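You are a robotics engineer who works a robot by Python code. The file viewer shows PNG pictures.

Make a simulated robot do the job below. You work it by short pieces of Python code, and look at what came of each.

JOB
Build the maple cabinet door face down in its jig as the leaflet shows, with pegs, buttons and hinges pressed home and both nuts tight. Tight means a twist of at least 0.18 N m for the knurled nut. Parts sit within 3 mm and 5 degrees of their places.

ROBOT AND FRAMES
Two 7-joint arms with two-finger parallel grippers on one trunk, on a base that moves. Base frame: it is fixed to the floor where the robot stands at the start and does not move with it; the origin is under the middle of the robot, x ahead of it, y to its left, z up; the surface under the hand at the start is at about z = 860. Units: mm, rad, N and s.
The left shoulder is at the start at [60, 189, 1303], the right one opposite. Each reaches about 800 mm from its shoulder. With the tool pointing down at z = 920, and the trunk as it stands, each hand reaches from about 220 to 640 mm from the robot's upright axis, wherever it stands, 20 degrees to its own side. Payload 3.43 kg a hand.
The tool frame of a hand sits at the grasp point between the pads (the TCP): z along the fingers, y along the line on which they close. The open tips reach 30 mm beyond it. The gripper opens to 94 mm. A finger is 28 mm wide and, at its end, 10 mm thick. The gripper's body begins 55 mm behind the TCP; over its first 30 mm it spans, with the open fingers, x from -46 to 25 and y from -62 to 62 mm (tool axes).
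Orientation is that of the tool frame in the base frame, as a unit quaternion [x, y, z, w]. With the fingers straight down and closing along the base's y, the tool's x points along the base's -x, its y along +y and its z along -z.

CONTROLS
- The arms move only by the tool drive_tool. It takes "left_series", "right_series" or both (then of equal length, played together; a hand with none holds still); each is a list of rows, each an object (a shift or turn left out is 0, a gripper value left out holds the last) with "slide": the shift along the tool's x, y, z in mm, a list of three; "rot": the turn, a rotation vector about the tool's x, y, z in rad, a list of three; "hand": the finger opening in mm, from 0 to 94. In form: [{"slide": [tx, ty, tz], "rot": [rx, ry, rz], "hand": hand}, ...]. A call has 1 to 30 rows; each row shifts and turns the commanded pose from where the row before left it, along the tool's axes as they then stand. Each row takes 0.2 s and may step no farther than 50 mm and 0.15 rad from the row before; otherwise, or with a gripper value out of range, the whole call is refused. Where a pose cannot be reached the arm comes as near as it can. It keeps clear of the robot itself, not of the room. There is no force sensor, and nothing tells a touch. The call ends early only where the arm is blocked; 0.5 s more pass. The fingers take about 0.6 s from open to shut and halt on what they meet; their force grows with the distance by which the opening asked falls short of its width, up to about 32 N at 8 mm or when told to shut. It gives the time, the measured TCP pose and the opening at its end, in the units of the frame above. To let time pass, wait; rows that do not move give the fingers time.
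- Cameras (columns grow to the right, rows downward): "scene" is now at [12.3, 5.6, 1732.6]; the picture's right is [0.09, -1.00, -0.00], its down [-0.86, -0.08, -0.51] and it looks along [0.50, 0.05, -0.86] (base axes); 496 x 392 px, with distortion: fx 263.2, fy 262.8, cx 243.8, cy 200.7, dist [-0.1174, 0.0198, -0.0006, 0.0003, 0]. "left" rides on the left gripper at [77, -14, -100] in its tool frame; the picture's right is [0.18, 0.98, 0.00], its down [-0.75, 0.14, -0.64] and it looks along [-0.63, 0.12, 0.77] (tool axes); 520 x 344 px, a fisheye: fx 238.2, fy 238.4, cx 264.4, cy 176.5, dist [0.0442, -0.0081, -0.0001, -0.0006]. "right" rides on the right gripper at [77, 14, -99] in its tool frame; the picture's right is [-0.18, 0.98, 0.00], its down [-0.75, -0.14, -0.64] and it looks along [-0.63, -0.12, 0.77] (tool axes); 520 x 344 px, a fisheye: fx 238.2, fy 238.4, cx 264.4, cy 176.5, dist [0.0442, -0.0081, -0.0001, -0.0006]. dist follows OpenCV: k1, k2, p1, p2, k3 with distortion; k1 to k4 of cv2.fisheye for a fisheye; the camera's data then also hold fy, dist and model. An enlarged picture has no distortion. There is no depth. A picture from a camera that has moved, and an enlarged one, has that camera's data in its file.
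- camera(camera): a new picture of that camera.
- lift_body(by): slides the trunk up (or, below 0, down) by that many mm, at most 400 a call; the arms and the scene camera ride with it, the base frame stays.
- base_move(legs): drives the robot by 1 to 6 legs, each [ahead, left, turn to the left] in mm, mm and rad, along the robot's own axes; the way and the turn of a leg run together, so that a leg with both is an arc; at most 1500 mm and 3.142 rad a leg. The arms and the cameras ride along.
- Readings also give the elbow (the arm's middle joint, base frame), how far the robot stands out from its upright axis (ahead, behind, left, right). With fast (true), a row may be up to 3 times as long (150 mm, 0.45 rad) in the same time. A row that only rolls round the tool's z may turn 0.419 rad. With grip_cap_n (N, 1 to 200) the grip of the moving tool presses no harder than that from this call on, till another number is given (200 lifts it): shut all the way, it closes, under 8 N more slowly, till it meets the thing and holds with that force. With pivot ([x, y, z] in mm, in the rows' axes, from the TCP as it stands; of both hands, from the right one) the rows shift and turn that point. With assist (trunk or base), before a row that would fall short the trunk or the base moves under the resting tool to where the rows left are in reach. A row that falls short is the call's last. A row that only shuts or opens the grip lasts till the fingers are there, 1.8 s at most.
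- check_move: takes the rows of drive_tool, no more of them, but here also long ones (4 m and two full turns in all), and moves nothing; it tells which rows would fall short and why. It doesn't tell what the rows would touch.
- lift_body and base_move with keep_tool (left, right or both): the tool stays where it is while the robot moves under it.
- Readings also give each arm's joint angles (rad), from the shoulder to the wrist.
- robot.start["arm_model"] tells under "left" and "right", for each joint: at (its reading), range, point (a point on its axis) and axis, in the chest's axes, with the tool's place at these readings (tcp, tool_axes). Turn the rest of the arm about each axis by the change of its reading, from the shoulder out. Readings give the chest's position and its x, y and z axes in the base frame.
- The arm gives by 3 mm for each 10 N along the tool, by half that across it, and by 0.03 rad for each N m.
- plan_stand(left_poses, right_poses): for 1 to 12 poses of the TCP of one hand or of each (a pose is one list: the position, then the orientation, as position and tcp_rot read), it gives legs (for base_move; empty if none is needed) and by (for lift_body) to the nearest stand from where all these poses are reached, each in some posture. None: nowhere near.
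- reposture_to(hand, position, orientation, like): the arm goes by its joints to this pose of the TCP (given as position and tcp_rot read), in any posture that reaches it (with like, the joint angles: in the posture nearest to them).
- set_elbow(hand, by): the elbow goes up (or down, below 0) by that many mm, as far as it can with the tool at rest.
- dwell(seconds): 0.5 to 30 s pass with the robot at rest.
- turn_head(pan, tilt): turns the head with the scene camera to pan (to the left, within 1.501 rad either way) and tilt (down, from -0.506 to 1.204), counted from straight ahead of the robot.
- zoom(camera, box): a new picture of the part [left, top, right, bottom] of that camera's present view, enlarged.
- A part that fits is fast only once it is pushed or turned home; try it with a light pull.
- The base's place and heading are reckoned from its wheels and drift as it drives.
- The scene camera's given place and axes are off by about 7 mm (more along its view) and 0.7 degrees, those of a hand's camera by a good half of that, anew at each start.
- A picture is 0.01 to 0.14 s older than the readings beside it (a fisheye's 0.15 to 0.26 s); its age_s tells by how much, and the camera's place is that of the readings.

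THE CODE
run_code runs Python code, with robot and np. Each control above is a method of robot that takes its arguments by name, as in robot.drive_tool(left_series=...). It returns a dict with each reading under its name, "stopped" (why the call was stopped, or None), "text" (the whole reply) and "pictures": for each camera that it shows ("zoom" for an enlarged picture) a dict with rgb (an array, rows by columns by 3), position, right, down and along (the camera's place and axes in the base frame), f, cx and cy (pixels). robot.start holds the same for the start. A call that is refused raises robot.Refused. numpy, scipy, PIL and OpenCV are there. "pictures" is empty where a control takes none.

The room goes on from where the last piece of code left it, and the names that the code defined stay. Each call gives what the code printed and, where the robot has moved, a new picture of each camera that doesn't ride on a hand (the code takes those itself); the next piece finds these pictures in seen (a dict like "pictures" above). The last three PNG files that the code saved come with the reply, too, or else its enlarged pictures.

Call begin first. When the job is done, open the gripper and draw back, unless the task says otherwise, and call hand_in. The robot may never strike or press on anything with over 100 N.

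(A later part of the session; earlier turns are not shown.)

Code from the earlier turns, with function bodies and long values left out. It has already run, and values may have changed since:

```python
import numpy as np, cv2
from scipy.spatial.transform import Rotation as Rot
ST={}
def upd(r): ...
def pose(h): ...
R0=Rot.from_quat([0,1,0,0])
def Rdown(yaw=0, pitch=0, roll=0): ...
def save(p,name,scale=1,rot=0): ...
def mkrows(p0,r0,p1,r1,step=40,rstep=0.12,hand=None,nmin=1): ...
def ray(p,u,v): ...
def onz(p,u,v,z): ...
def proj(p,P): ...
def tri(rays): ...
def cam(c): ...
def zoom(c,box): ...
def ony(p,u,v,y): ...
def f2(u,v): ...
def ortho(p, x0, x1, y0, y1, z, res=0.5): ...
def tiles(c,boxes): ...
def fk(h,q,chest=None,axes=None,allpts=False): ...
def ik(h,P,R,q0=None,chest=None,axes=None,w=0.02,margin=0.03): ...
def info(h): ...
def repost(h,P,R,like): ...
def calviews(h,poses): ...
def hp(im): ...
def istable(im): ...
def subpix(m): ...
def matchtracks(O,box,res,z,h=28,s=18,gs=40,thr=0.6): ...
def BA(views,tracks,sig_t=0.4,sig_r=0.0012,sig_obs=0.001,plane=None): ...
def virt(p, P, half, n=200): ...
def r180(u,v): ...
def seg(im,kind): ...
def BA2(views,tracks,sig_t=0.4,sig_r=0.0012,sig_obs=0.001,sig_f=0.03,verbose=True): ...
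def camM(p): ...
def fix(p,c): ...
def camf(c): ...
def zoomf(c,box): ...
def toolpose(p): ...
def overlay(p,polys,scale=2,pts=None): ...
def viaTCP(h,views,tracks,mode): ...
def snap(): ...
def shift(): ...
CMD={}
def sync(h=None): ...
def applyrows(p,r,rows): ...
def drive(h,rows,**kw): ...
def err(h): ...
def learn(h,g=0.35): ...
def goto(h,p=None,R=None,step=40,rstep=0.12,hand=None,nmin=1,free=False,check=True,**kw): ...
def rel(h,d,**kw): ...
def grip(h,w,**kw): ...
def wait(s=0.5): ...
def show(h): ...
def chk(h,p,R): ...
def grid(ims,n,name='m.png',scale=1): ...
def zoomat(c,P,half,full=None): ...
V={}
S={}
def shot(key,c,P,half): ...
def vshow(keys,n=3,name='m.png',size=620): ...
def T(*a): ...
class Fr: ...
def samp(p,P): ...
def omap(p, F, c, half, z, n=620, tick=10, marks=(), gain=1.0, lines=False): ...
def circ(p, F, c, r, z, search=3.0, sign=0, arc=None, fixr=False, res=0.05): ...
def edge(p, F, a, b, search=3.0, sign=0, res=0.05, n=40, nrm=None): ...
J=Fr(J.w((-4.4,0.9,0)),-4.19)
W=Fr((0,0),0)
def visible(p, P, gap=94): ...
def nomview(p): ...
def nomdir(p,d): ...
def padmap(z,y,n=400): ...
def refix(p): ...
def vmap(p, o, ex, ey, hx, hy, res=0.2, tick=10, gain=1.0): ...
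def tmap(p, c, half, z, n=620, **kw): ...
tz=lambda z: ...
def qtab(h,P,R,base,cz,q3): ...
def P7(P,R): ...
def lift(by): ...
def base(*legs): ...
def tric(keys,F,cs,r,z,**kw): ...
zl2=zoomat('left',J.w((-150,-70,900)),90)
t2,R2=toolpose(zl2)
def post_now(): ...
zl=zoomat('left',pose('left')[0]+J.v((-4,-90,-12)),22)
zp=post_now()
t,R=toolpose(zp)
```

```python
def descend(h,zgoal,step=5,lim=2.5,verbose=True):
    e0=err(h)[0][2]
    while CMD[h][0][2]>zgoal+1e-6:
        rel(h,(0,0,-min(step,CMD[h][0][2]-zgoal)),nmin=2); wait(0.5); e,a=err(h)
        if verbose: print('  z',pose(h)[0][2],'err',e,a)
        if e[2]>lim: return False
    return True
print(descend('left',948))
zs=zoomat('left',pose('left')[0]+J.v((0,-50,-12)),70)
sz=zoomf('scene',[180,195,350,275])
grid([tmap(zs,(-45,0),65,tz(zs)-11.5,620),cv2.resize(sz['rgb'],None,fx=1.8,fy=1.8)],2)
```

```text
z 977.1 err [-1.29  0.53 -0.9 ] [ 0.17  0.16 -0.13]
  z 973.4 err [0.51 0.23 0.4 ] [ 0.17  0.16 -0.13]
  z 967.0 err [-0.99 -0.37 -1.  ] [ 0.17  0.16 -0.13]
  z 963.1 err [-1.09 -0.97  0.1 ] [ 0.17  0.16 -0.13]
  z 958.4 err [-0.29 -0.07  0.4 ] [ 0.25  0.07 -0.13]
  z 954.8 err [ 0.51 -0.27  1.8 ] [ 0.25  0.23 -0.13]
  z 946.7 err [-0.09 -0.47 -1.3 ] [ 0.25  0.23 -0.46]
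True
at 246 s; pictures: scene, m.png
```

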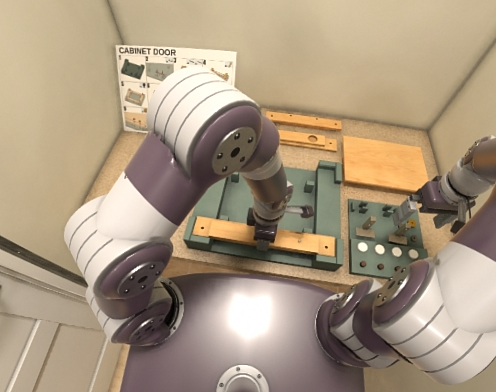

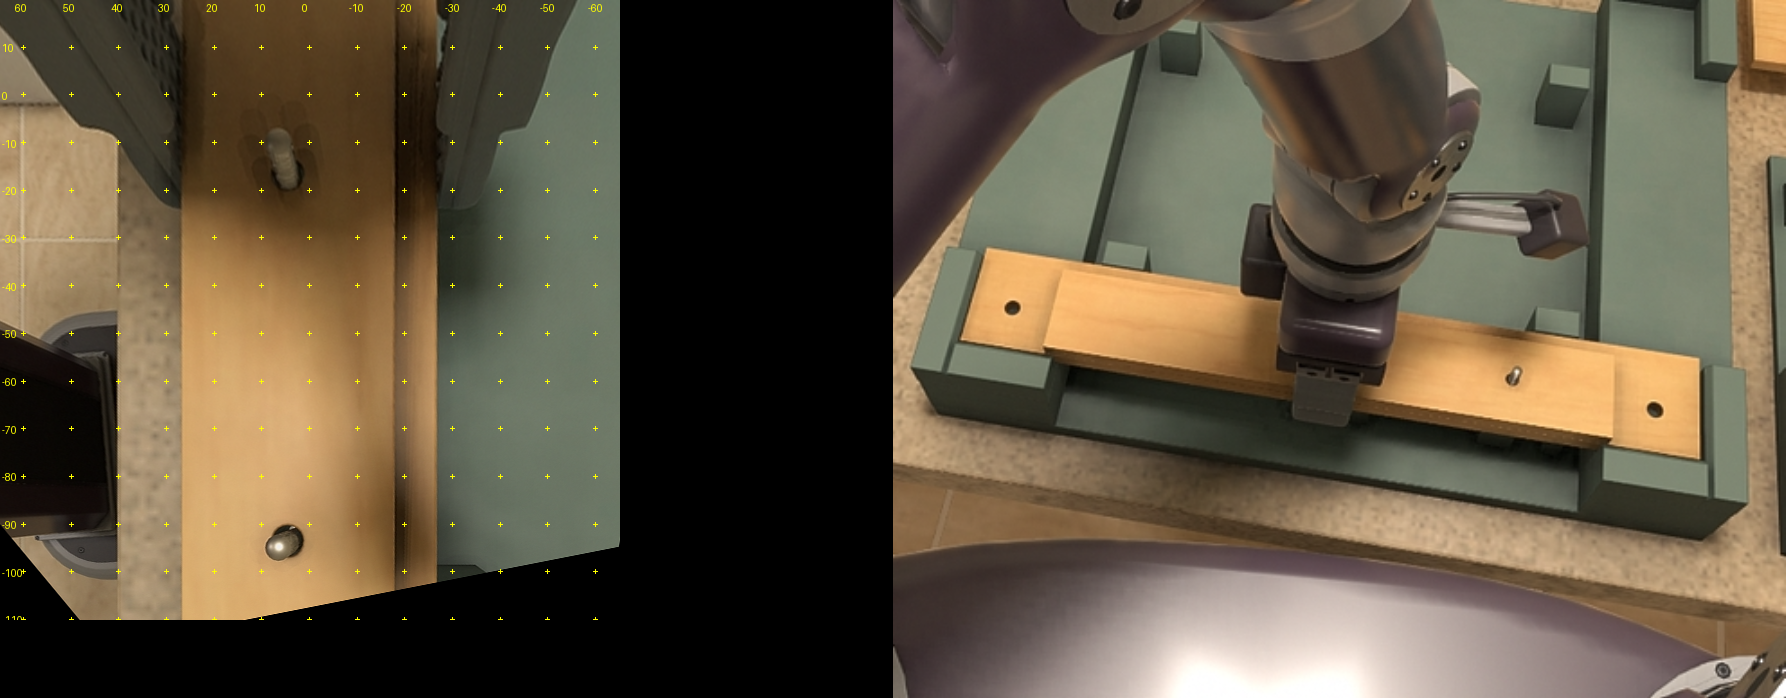

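```python
descend('left',943,step=2.5,lim=2.5)
rel('left',(0,0,2)); grip('left',74); wait()
rel('left',(0,0,70),step=20,free=True); wait()
shot('E1','left',J.w((-122,-60,930)),90)
goto('left',J.w((-60,150,1040)),Rdown(-4.2),hand=94,free=True); wait(); shot('E2','left',J.w((-120,165,925)),55)
goto('left',J.w((-60,-60,1040)),Rdown(-4.2),free=True); wait(); shot('E3','left',J.w((-120,-165,925)),55)
grid([omap(S['E1'],J,(-122,-60),60,934.5),omap(S['E2'],J,(-120,165),45,924.5),omap(S['E3'],J,(-120,-165),45,924.5)],3)
```

```text
z 944.7 err [ 0.11 -0.17 -0.8 ] [ 0.16 -0.01 -0.3 ]
  z 944.7 err [-0.19 -0.27  1.7 ] [ 0.08 -0.08 -0.21]
at 257 s; pictures: scene, m.png
```

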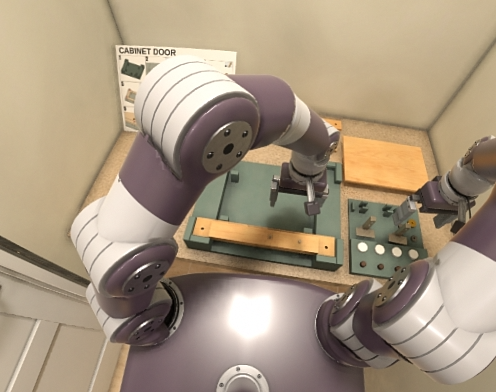

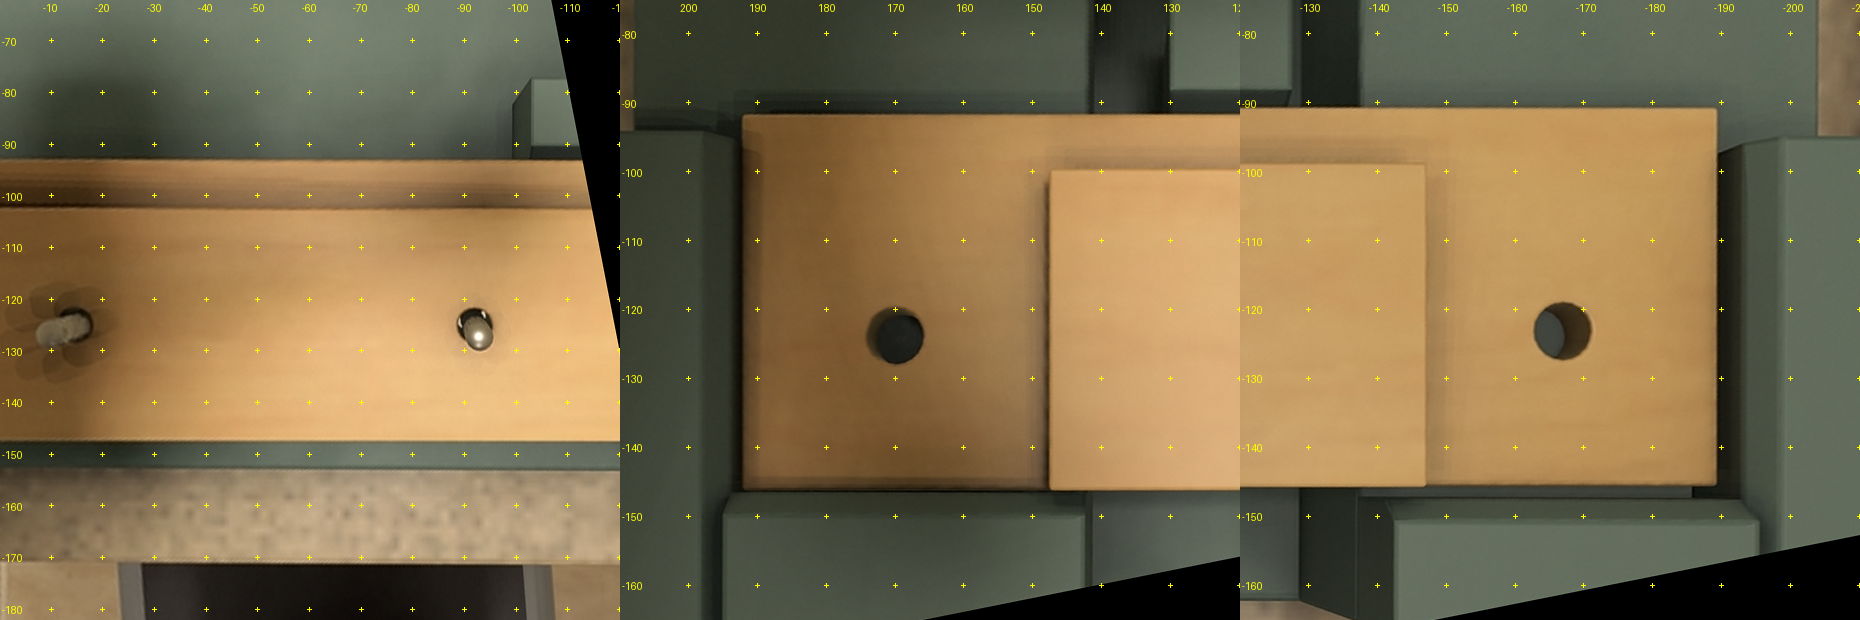

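```python
goto('left',[380,280,1060],Rdown(0),free=True); goto('right',[380,-60,1060],Rdown(0),free=True)
lift(100); base((170,-146,0)); show('left'); info('left'); show('right')
goto('left',[680,80,1040],Rdown(-4),free=True); wait(); show('left'); info('left')
f=camf('left'); V['L8']=f
grid([np.rot90(f['rgb'],2),omap(f,W,(760,50),250,880,900,tick=50)],2)
```

```text
chest [39.2, 148.2, 1259.8] None
base [206.7, 0.1, 0.003] None
left [ 549.7  136.8 1159.7] ypr [ 0.11 -0.11 -0.23] gap 93.9 err [0. 0. 0.] [0. 0. 0.] t 266.8
   q [-0.194, 0.007, 0.351, 2.11, 0.005, 0.67, 0.187] elbow [356.6, 174.2, 1553.6] chest [209.7, 2.2, 1260.1] out [389.0, 259.0, 266.0, 271.0]
right [ 550.2 -204.6 1160.3] ypr [0.34 0.   0.  ] gap 93.9 err [0. 0. 0.] [0. 0. 0.] t 266.8
left [ 680.7   77.6 1042. ] ypr [-3.78  0.01  0.23] gap 93.9 err [ 0.53 -1.56  1.27] [ 0.15 -0.01  0.14] t 269.4
   q [-0.272, 0.623, 0.354, 1.553, -0.005, 0.611, 0.206] elbow [500.4, 124.7, 1448.6] chest [209.5, 2.2, 1260.6] out [524.0, 259.0, 269.0, 271.0]
at 269 s; pictures: scene, m.png
```

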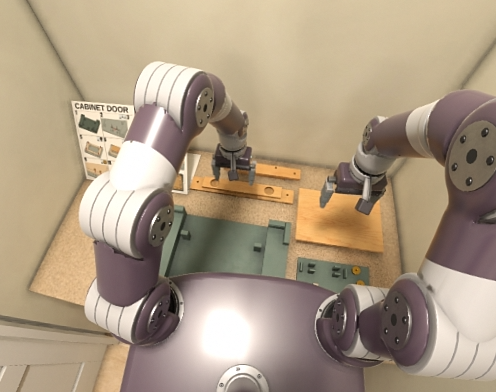

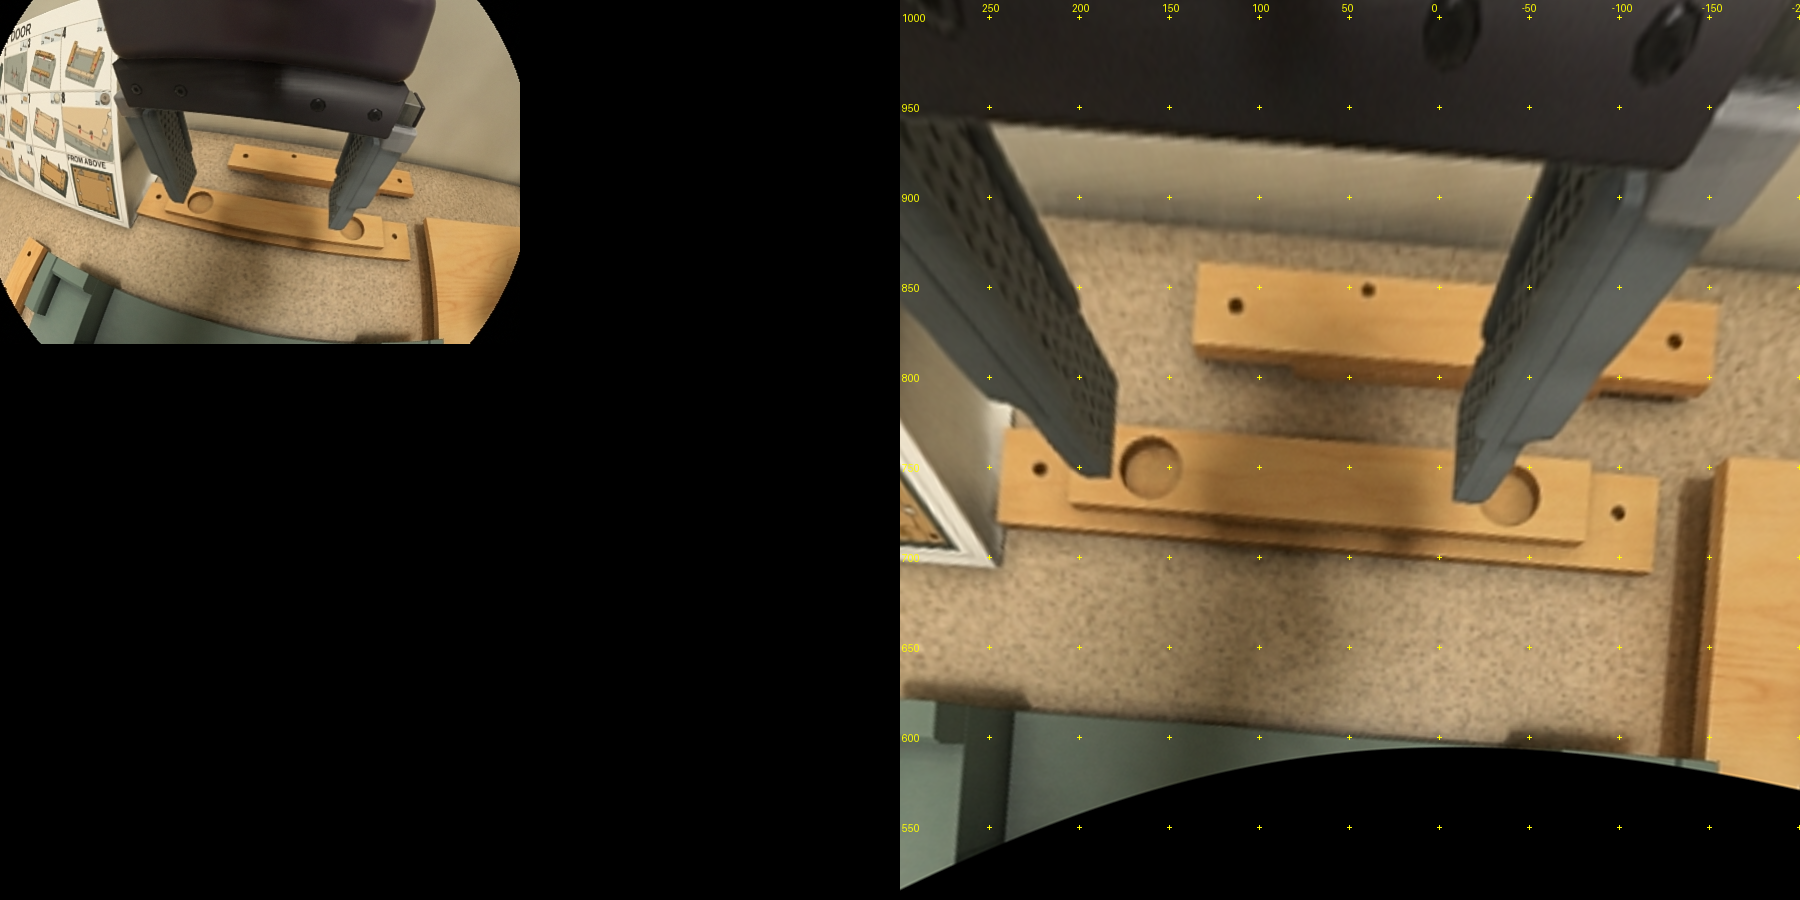

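```python
HF=Fr((742,62),-4.2)
shot('HA','left',HF.w((0,160,875)),70); shot('HB','left',HF.w((0,-160,875)),70)
print(circ(S['HA'],HF,(0,167),4.15,870,sign=1,search=4),circ(S['HB'],HF,(0,-167),4.15,870,sign=1,search=4))
grid([omap(S['HA'],HF,(0,160),55,870),omap(S['HB'],HF,(0,-160),55,870),virt(S['HA'],HF.w((0,190,875)),50,620)['rgb']],3)
```

```text
[  1.55 167.6    4.19   0.     1.  ] [   0.58 -167.3     4.18    0.      1.  ]
at 269 s; pictures: m.png
```

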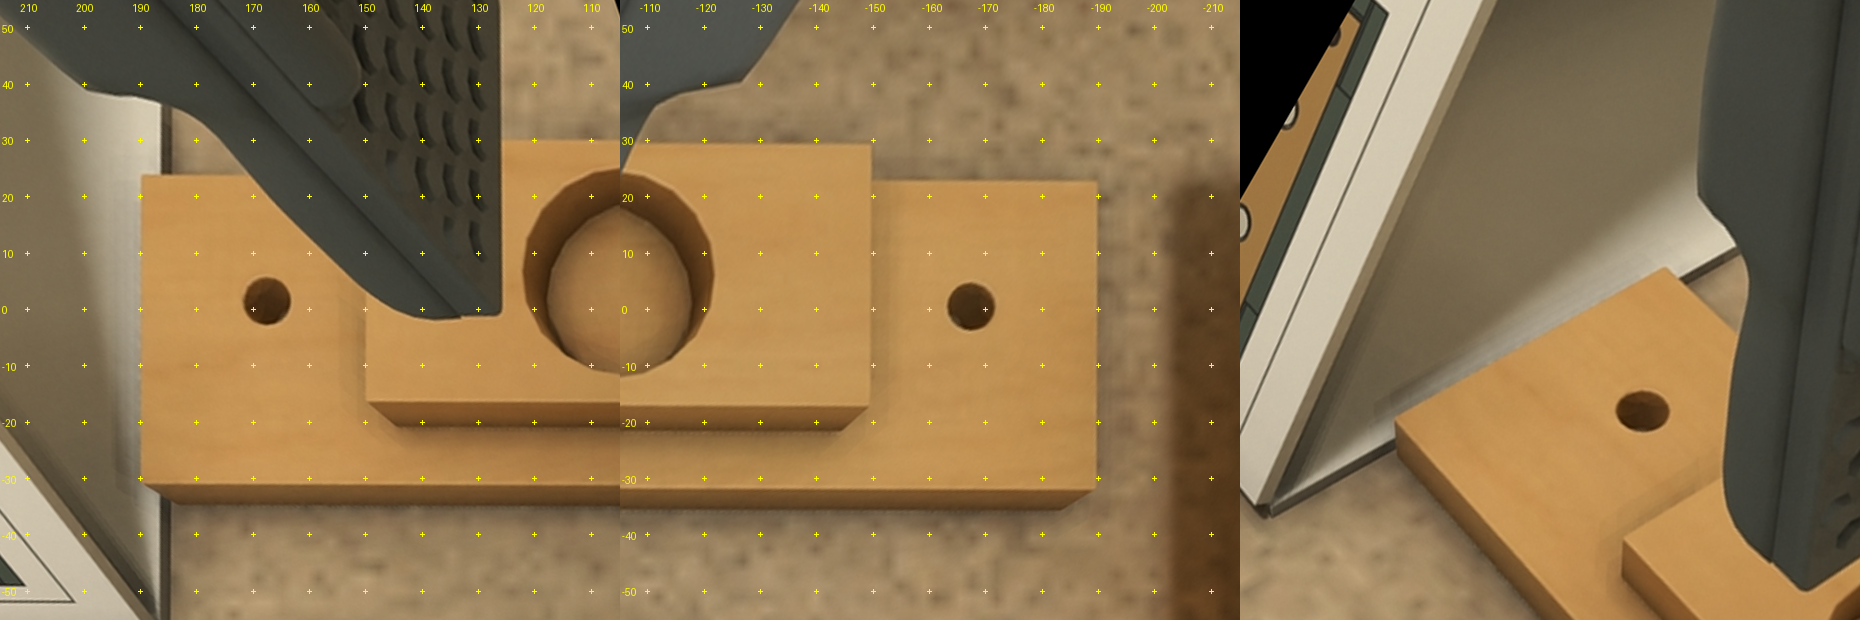

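```python
shot('PA','left',(750,-140,900),50)
goto('right',[620,-260,1100],Rdown(0),free=True); wait()
shot('PB','right',(750,-140,900),50); V['R8']=camf('right')
vshow([('PA',(750,-140,900),50),('PB',(750,-140,900),50)],2)
grid([np.rot90(V['R8']['rgb'],2),omap(V['R8'],W,(660,-290),190,905,700,tick=50)],2,'f.png')
```

```text
at 271 s; pictures: scene, m.png, f.png
```

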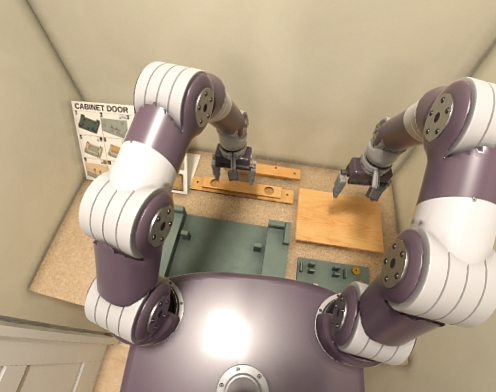

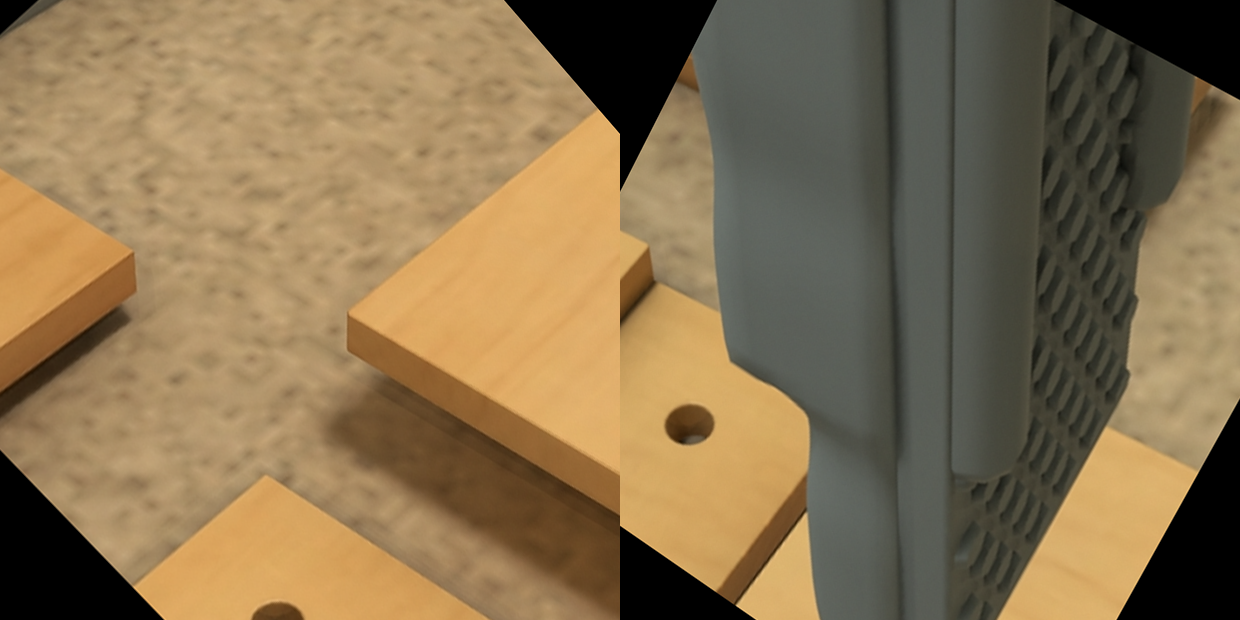

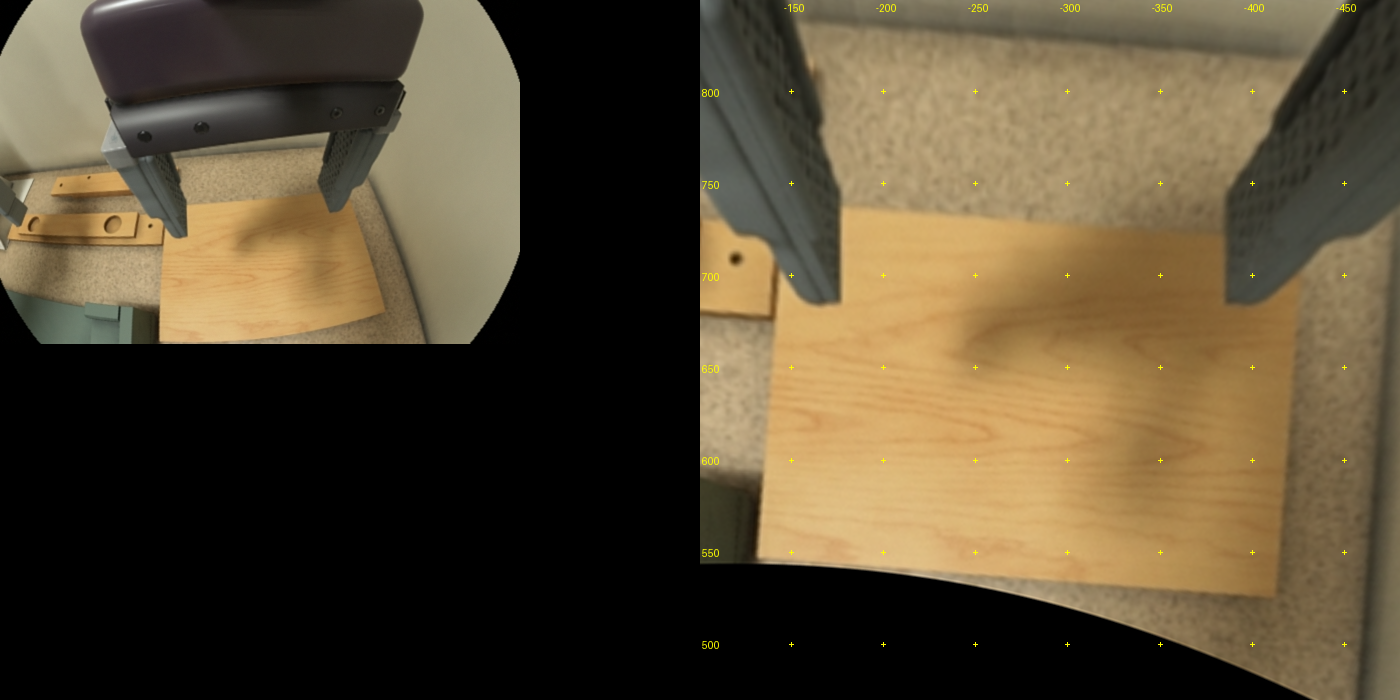

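```python
goto('right',[520,-280,1120],Rdown(0),free=True)
HF=Fr(HF.w((-3.95,0.15,0)),-4.37)
goto('left',[690,60,1030],Rdown(HF.yaw+90),hand=72,free=True)
goto('left',HF.w((0,0,1000)),free=True); goto('left',HF.w((0,0,925)),free=True,step=20); wait(); show('left'); info('left')
z=zoomat('left',HF.w((0,-55,880)),70); t,R=toolpose(z); print(HF.l(t),(R*R0.inv()).as_euler('ZYX',degrees=True))
print(edge(z,HF,(27.5,-80,880),(27.5,0,880),3),edge(z,HF,(-27.5,-80,870),(-27.5,-10,870),3,sign=-1))
grid([tmap(z,(-50,0),65,880),cv2.resize(np.rot90(camf('left')['rgb'],2),None,fx=1.8,fy=1.8)],2)
```

```text
left [736.6  65.2 924.8] ypr [85.7  -0.24  0.09] gap 71.7 err [-0.92  1.76  0.01] [ 0.07 -0.05  0.13] t 278.6
   q [-0.272, 1.066, 0.312, 1.154, -0.007, 0.609, 1.768] elbow [560.7, 111.0, 1333.3] chest [209.3, 2.1, 1260.3] out [581.0, 259.0, 269.0, 347.0]
[ -3.22  -0.56 924.42] [85.57 -0.18  0.15]
(array([ 25.61, -80.  , 880.  ]), array([ 25.74,   0.  , 880.  ]), 0.03, 1.0) (array([-28.76, -80.  , 870.  ]), array([-28.95, -10.  , 870.  ]), 0.02, 1.0)
at 279 s; pictures: scene, m.png
```

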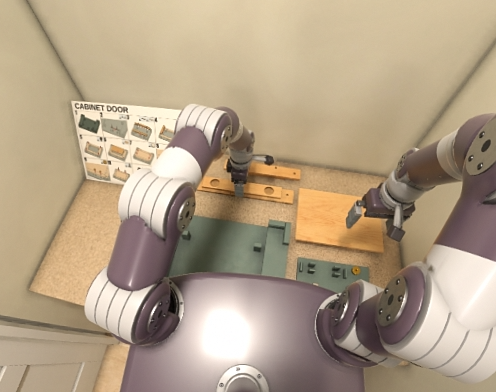

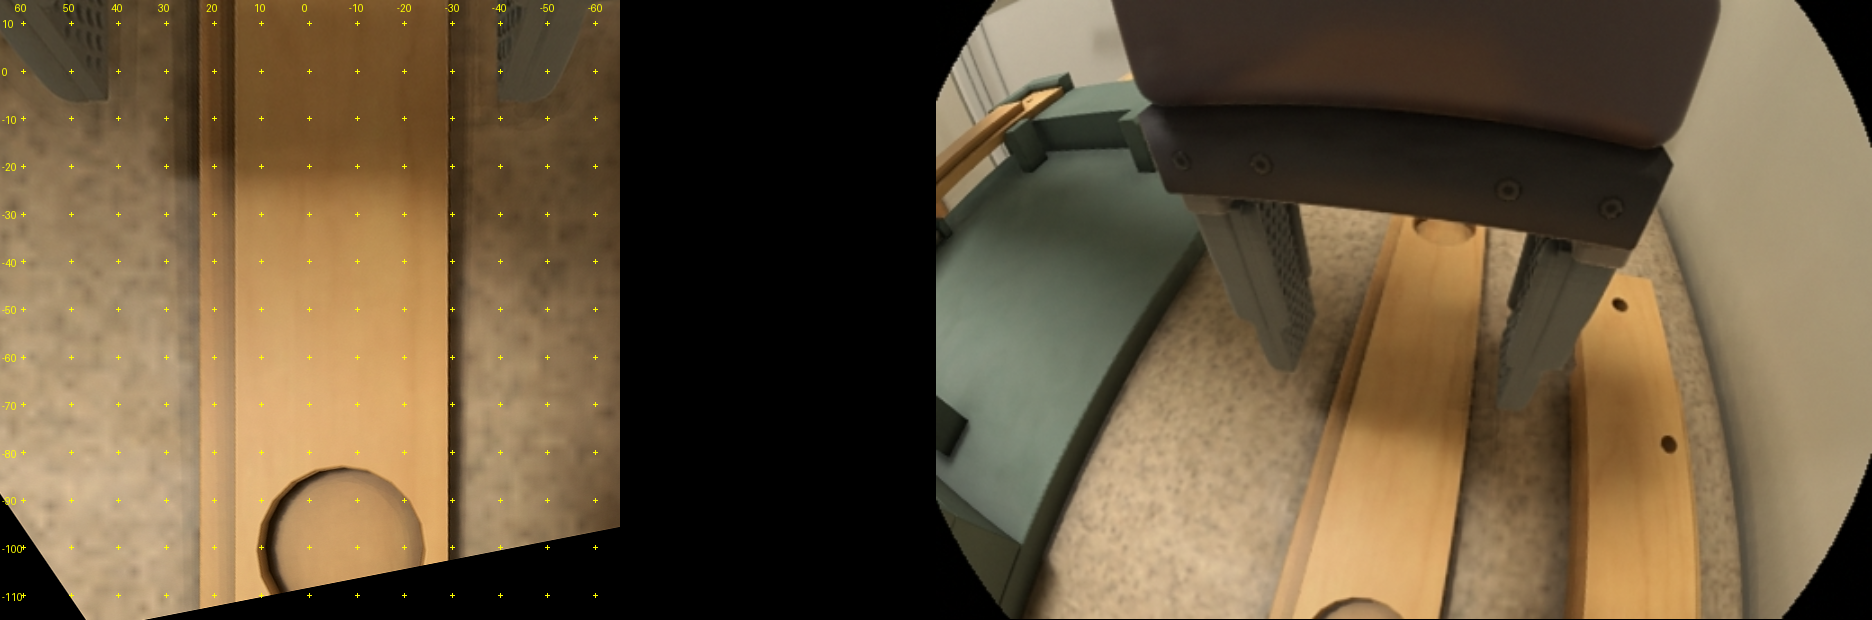

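```python
rel('left',HF.v((1.4,0,891.8-CMD['left'][0][2])),step=12); wait(); show('left')
grip('left',0); wait(); show('left')
zg=zoomat('left',HF.w((0,-55,880)),70)
rel('left',HF.v((0,-3,2.5))); rel('left',HF.v((0,-4.5,2.5))); wait(); show('left')
rel('left',(0,0,55),step=12); wait(); show('left')
rel('left',HF.v((-30,-15,60)),step=20); wait(); show('left')
zh=zoomat('left',pose('left')[0]+HF.v((0,-55,-12)),70)
print(tz(zg),tz(zh))
grid([tmap(zg,(-55,0),65,tz(zg)-11.5),tmap(zh,(-55,0),65,tz(zh)-11.5)],2)
```

```text
left [738.6  63.  892.2] ypr [85.7  -0.24  0.09] gap 71.7 err [-0.32 -0.33  0.4 ] [ 0.07 -0.05  0.13] t 280.1
left [738.   61.7 892.3] ypr [85.54 -0.23  0.25] gap 54.4 err [-0.92 -1.63  0.5 ] [ 0.07  0.11 -0.04] t 281.6
left [737.3  55.5 897.8] ypr [85.54 -0.16  0.17] gap 54.4 err [-1.05 -0.36  1.  ] [-0.01  0.03 -0.04] t 283.3
left [736.1  55.1 951.6] ypr [85.54 -0.16  0.17] gap 54.4 err [-2.25 -0.76 -0.2 ] [-0.01  0.03 -0.04] t 285.2
left [ 705.3   43.4 1012.3] ypr [85.7  -0.24  0.09] gap 54.4 err [-1.99  0.22  0.5 ] [ 0.07 -0.05  0.13] t 286.9
891.6883323463819 1011.7441634961415
at 287 s; pictures: scene, m.png
```

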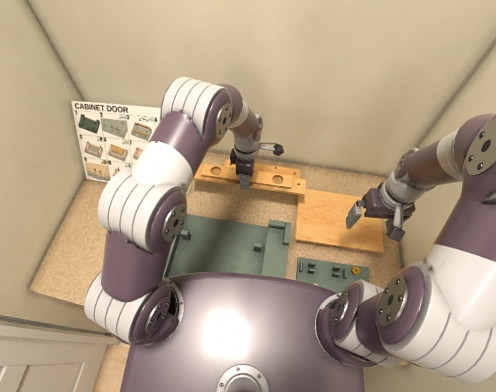

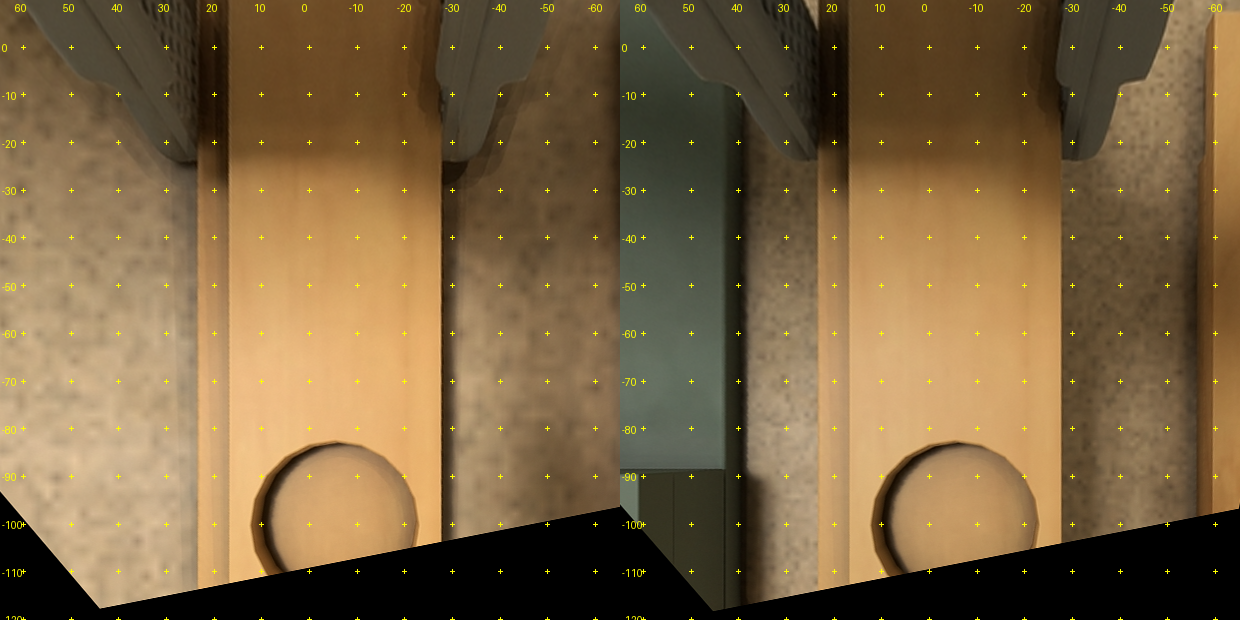

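```python
H0=Fr((742,62),-4.2)
print('cups',circ(S['HA'],H0,(1.4,100),17.7,880,sign=1,search=3),circ(S['HB'],H0,(0.8,-100),17.7,880,sign=1,search=3))
def tframe(p):
    t,R=toolpose(p); return Fr(t,(R*R0.inv()).as_euler('ZYX',degrees=True)[0])
print('cup in hand',circ(zh,tframe(zh),(-100,-5.5),17.7,tz(zh)-11.5,sign=1,search=1.5,arc=(-100,100)))
goto('left',[660,50,1100],step=25); goto('right',[560,-280,1150])
base((-130,0,0)); lift(-80)
goto('left',J.w((118,0,1000)),Rdown(85.6),free=True,step=25)
goto('right',J.w((110,-260,1060)),Rdown(-4),free=True); wait(); show('left'); info('left'); show('right')
shot('F1','right',J.w((118,-175,940)),70); shot('F2','left',J.w((80,-80,930)),70)
grid([virt(S['F1'],J.w((118,-175,945)),70,620)['rgb'],omap(S['F1'],J,(118,-175),60,914),omap(S['F2'],J,(80,-80),70,921.5)],3)
```

```text
cups [  1.32 100.03  17.61   0.05   0.74] [  0.71 -99.89  17.58   0.07   0.67]
cup in hand [-100.13   -5.27   17.54    0.05    0.92]
base [79.3, 5.3, 0.002] None
chest [78.0, 0.9, 1180.4] None
  note: off by [-5.06 -0.98 -0.2 ] [-0.23 -0.11  0.45]
left [559.5 103.8 999.8] ypr [85.54 -0.16  0.01] gap 54.4 err [-0.06  0.37 -0.17] [ 0.08  0.03 -0.04] t 297.4
   q [-0.209, 0.546, 0.349, 1.541, -0.003, 0.705, 1.705] elbow [357.9, 144.5, 1388.3] chest [79.6, 0.7, 1180.8] out [533.0, 250.0, 266.0, 259.0]
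right [ 530.  -155.5 1059.1] ypr [-3.55 -0.12 -0.23] gap 93.9 err [-0.89  0.16 -0.83] [-0.15 -0.07  0.29] t 297.4
at 297 s; pictures: scene, m.png
```

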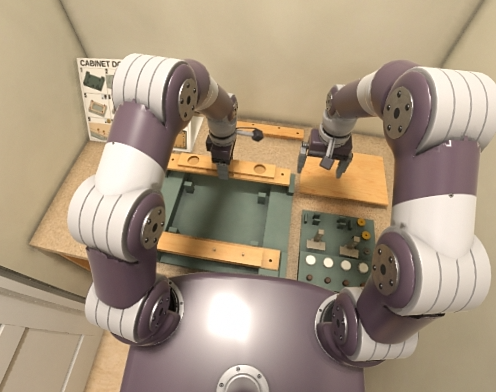

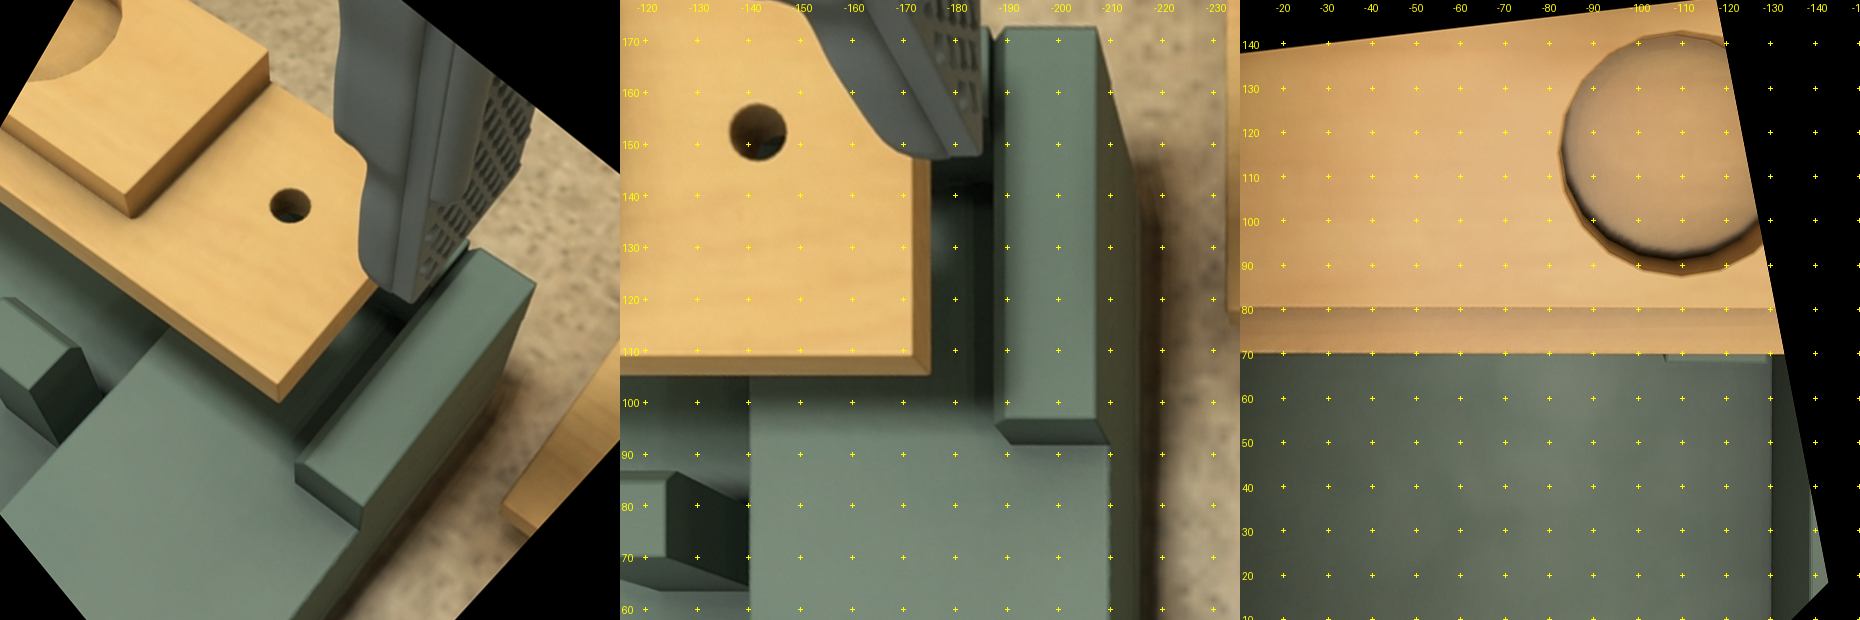

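```python
goto('left',J.w((117,0,970)),step=15)
goto('right',J.w((190,-205,1050)),Rdown(-4),free=True); wait(); show('left'); show('right')
shot('F1','right',J.w((118,-175,935)),60); shot('F2','left',J.w((170,-30,900)),110); shot('F3','left',J.w((60,-60,900)),90)
t,R=toolpose(S['F2']); print(J.l(t),(R*R0.inv()).as_euler('ZYX',degrees=True))
grid([omap(S['F1'],J,(125,-175),45,948.5),omap(S['F2'],J,(150,-20),110,876),omap(S['F3'],J,(70,-80),60,921.5)],3)
```

```text
left [557.3 104.  969.1] ypr [85.54 -0.16  0.01] gap 54.4 err [-1.34  0.53 -0.9 ] [ 0.08  0.03 -0.04] t 301.2
right [ 617.  -106.3 1051.2] ypr [-4.01  0.01  0.23] gap 93.9 err [0.42 0.01 0.78] [ 0.15 -0.01 -0.01] t 301.2
[114.55  -0.19 970.17] [85.58 -0.1   0.05]
at 301 s; pictures: scene, m.png
```

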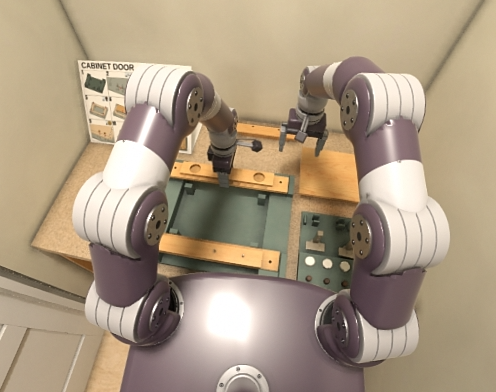

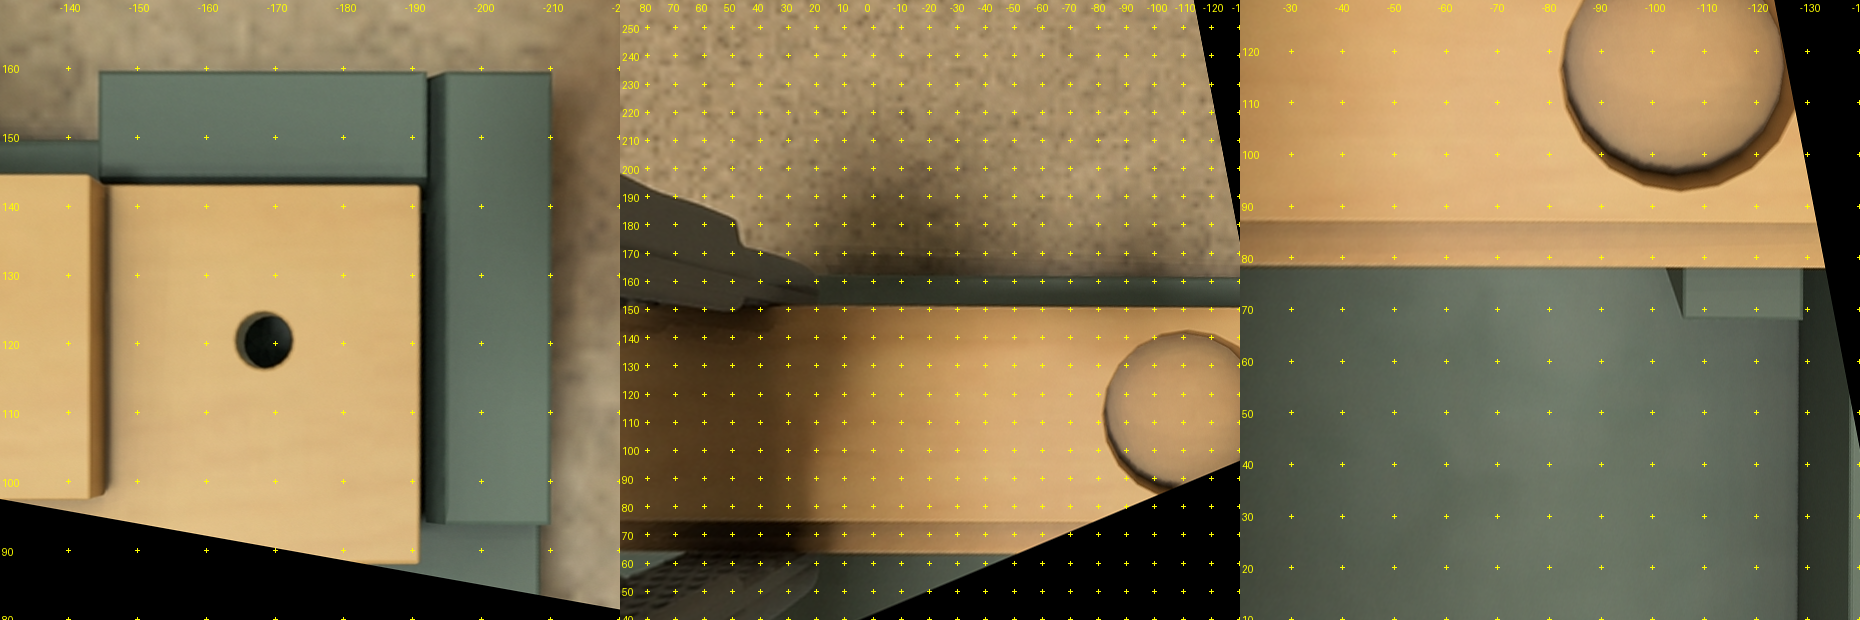

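```python
p=S['F2']; e1=edge(p,J,(161.5,-120,876),(161.5,10,876),2.5); e2=edge(p,J,(142,-110,tz(p)-11.5),(142,-15,tz(p)-11.5),2.5); print(e1,e2)
ang=lambda e:np.degrees(np.arctan2(-(e[1][0]-e[0][0]),e[1][1]-e[0][1]))
print(ang(e1),ang(e2))
da=np.clip(ang(e1)-ang(e2),-0.5,0.5)
goto('left',CMD['left'][0]+J.v((-0.5,0,0)),Rot.from_euler('z',da,degrees=True)*CMD['left'][1])
print(descend('left',947,step=4))
shot('F1','right',J.w((118,-175,925)),60)
sz=zoomf('scene',[150,150,300,215])
grid([omap(S['F1'],J,(125,-175),45,923.5),cv2.resize(sz['rgb'],None,fx=2,fy=2)],2)
```

```text
(array([ 161.84, -120.  ,  876.  ]), array([162.37,  10.  , 876.  ]), 0.06, 0.95) (array([ 141.71, -110.  ,  958.67]), array([142.11, -15.  , 958.67]), 0.02, 1.0)
-0.23231941027154038 -0.24282948070828994
  z 965.9 err [-0.64 -0.51 -0.1 ] [ 0.08  0.03 -0.05]
  z 959.6 err [-0.44 -0.21 -2.4 ] [ 0.08  0.03 -0.05]
  z 956.3 err [ 0.06  1.09 -1.7 ] [ 0.08  0.03 -0.05]
  z 952.1 err [ 0.56  1.19 -1.9 ] [ 0.16  0.1  -0.05]
  z 948.7 err [-0.34  0.69 -1.3 ] [-0.01 -0.05  0.11]
  z 946.8 err [-0.74  0.19 -0.2 ] [0.   0.11 0.11]
True
at 309 s; pictures: scene, m.png
```

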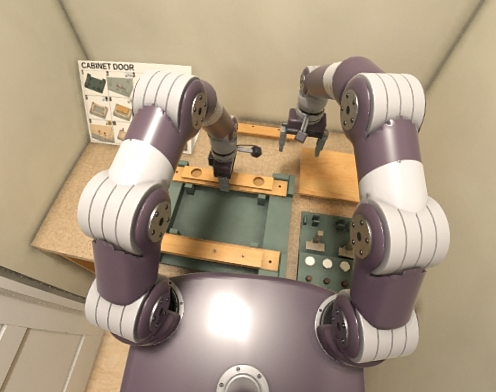

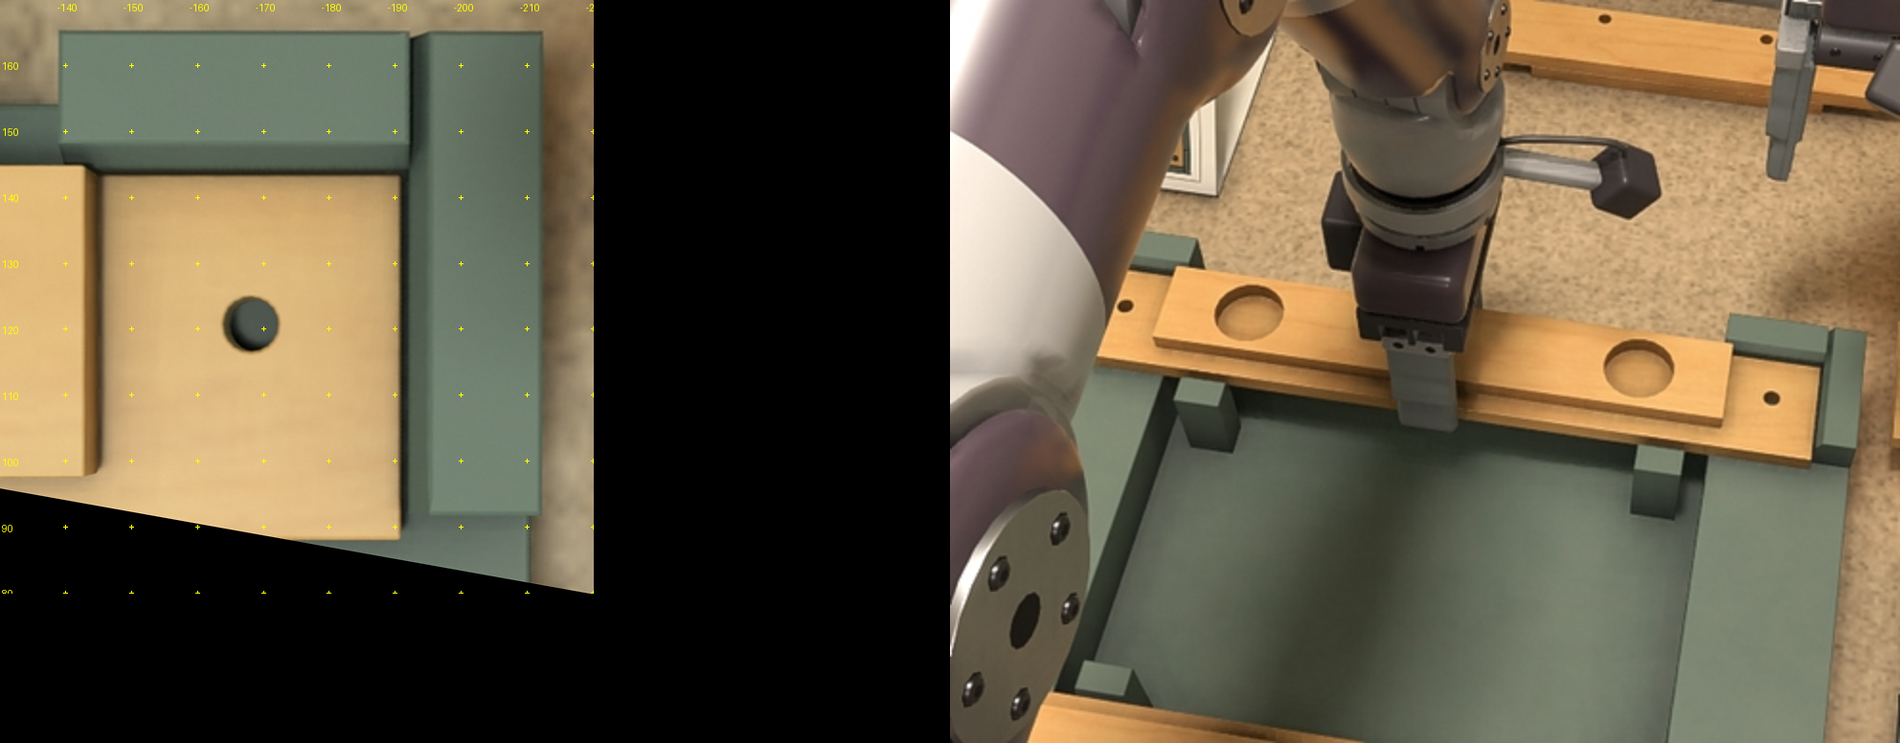

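```python
descend('left',943,step=2)
rel('left',(0,0,2)); grip('left',74); wait()
rel('left',(0,0,90),step=20,free=True)
goto('right',J.w((60,-260,1100)),Rdown(-4),free=True)
def holes(h,pts,z,r=4.15,half=25,F=None,search=3.5):
    F=F or J; f=camf(h); out=[]
    for c in pts:
        P=F.w((c[0],c[1],z))
        if h!='scene' and not visible(f,P,ST[h+'_finger_gap']): out.append(None); continue
        p=zoomat(h,P,half,f); out.append(circ(p,F,c,r,z,sign=1,search=search))
    return out
goto('left',J.w((-20,167,1080)),Rdown(-4.2),hand=94,free=True); wait(); show('left')
HL=holes('left',[(-123,168),(121,167)],923.5); print(HL)
shot('G1','left',J.w((120,165,925)),55)
goto('left',J.w((0,330,1080)),Rdown(-4.2),free=True)
goto('right',J.w((-20,-167,1080)),Rdown(-4.2),free=True); wait(); show('right')
HR=holes('right',[(-123,-168),(121,-168)],923.5); print(HR)
RF=Fr((490,423),-7.3); wait()
shot('G2','left',RF.w((-70,0,880)),90); shot('G3','left',RF.w((70,0,880)),90)
grid([omap(S['G1'],J,(120,165),45,923.5),omap(S['G2'],RF,(-70,0),85,880),omap(S['G3'],RF,(70,0),85,880)],3)
```

```text
z 946.7 err [-0.84  0.09  1.7 ] [0.17 0.27 0.11]
  z 946.6 err [-0.84  0.09  3.6 ] [0.09 0.35 0.11]
left [ 434.   279.7 1079.9] ypr [-4.13  0.12  0.11] gap 93.6 err [-0.03 -0.32 -0.13] [0.12 0.15 0.09] t 320.1
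[None, None]
right [ 408.2  -52.  1080.6] ypr [-4.13 -0.11  0.  ] gap 93.9 err [-1.04  0.7   0.42] [-0.   -0.07  0.05] t 324.5
[None, None]
at 325 s; pictures: scene, m.png
```

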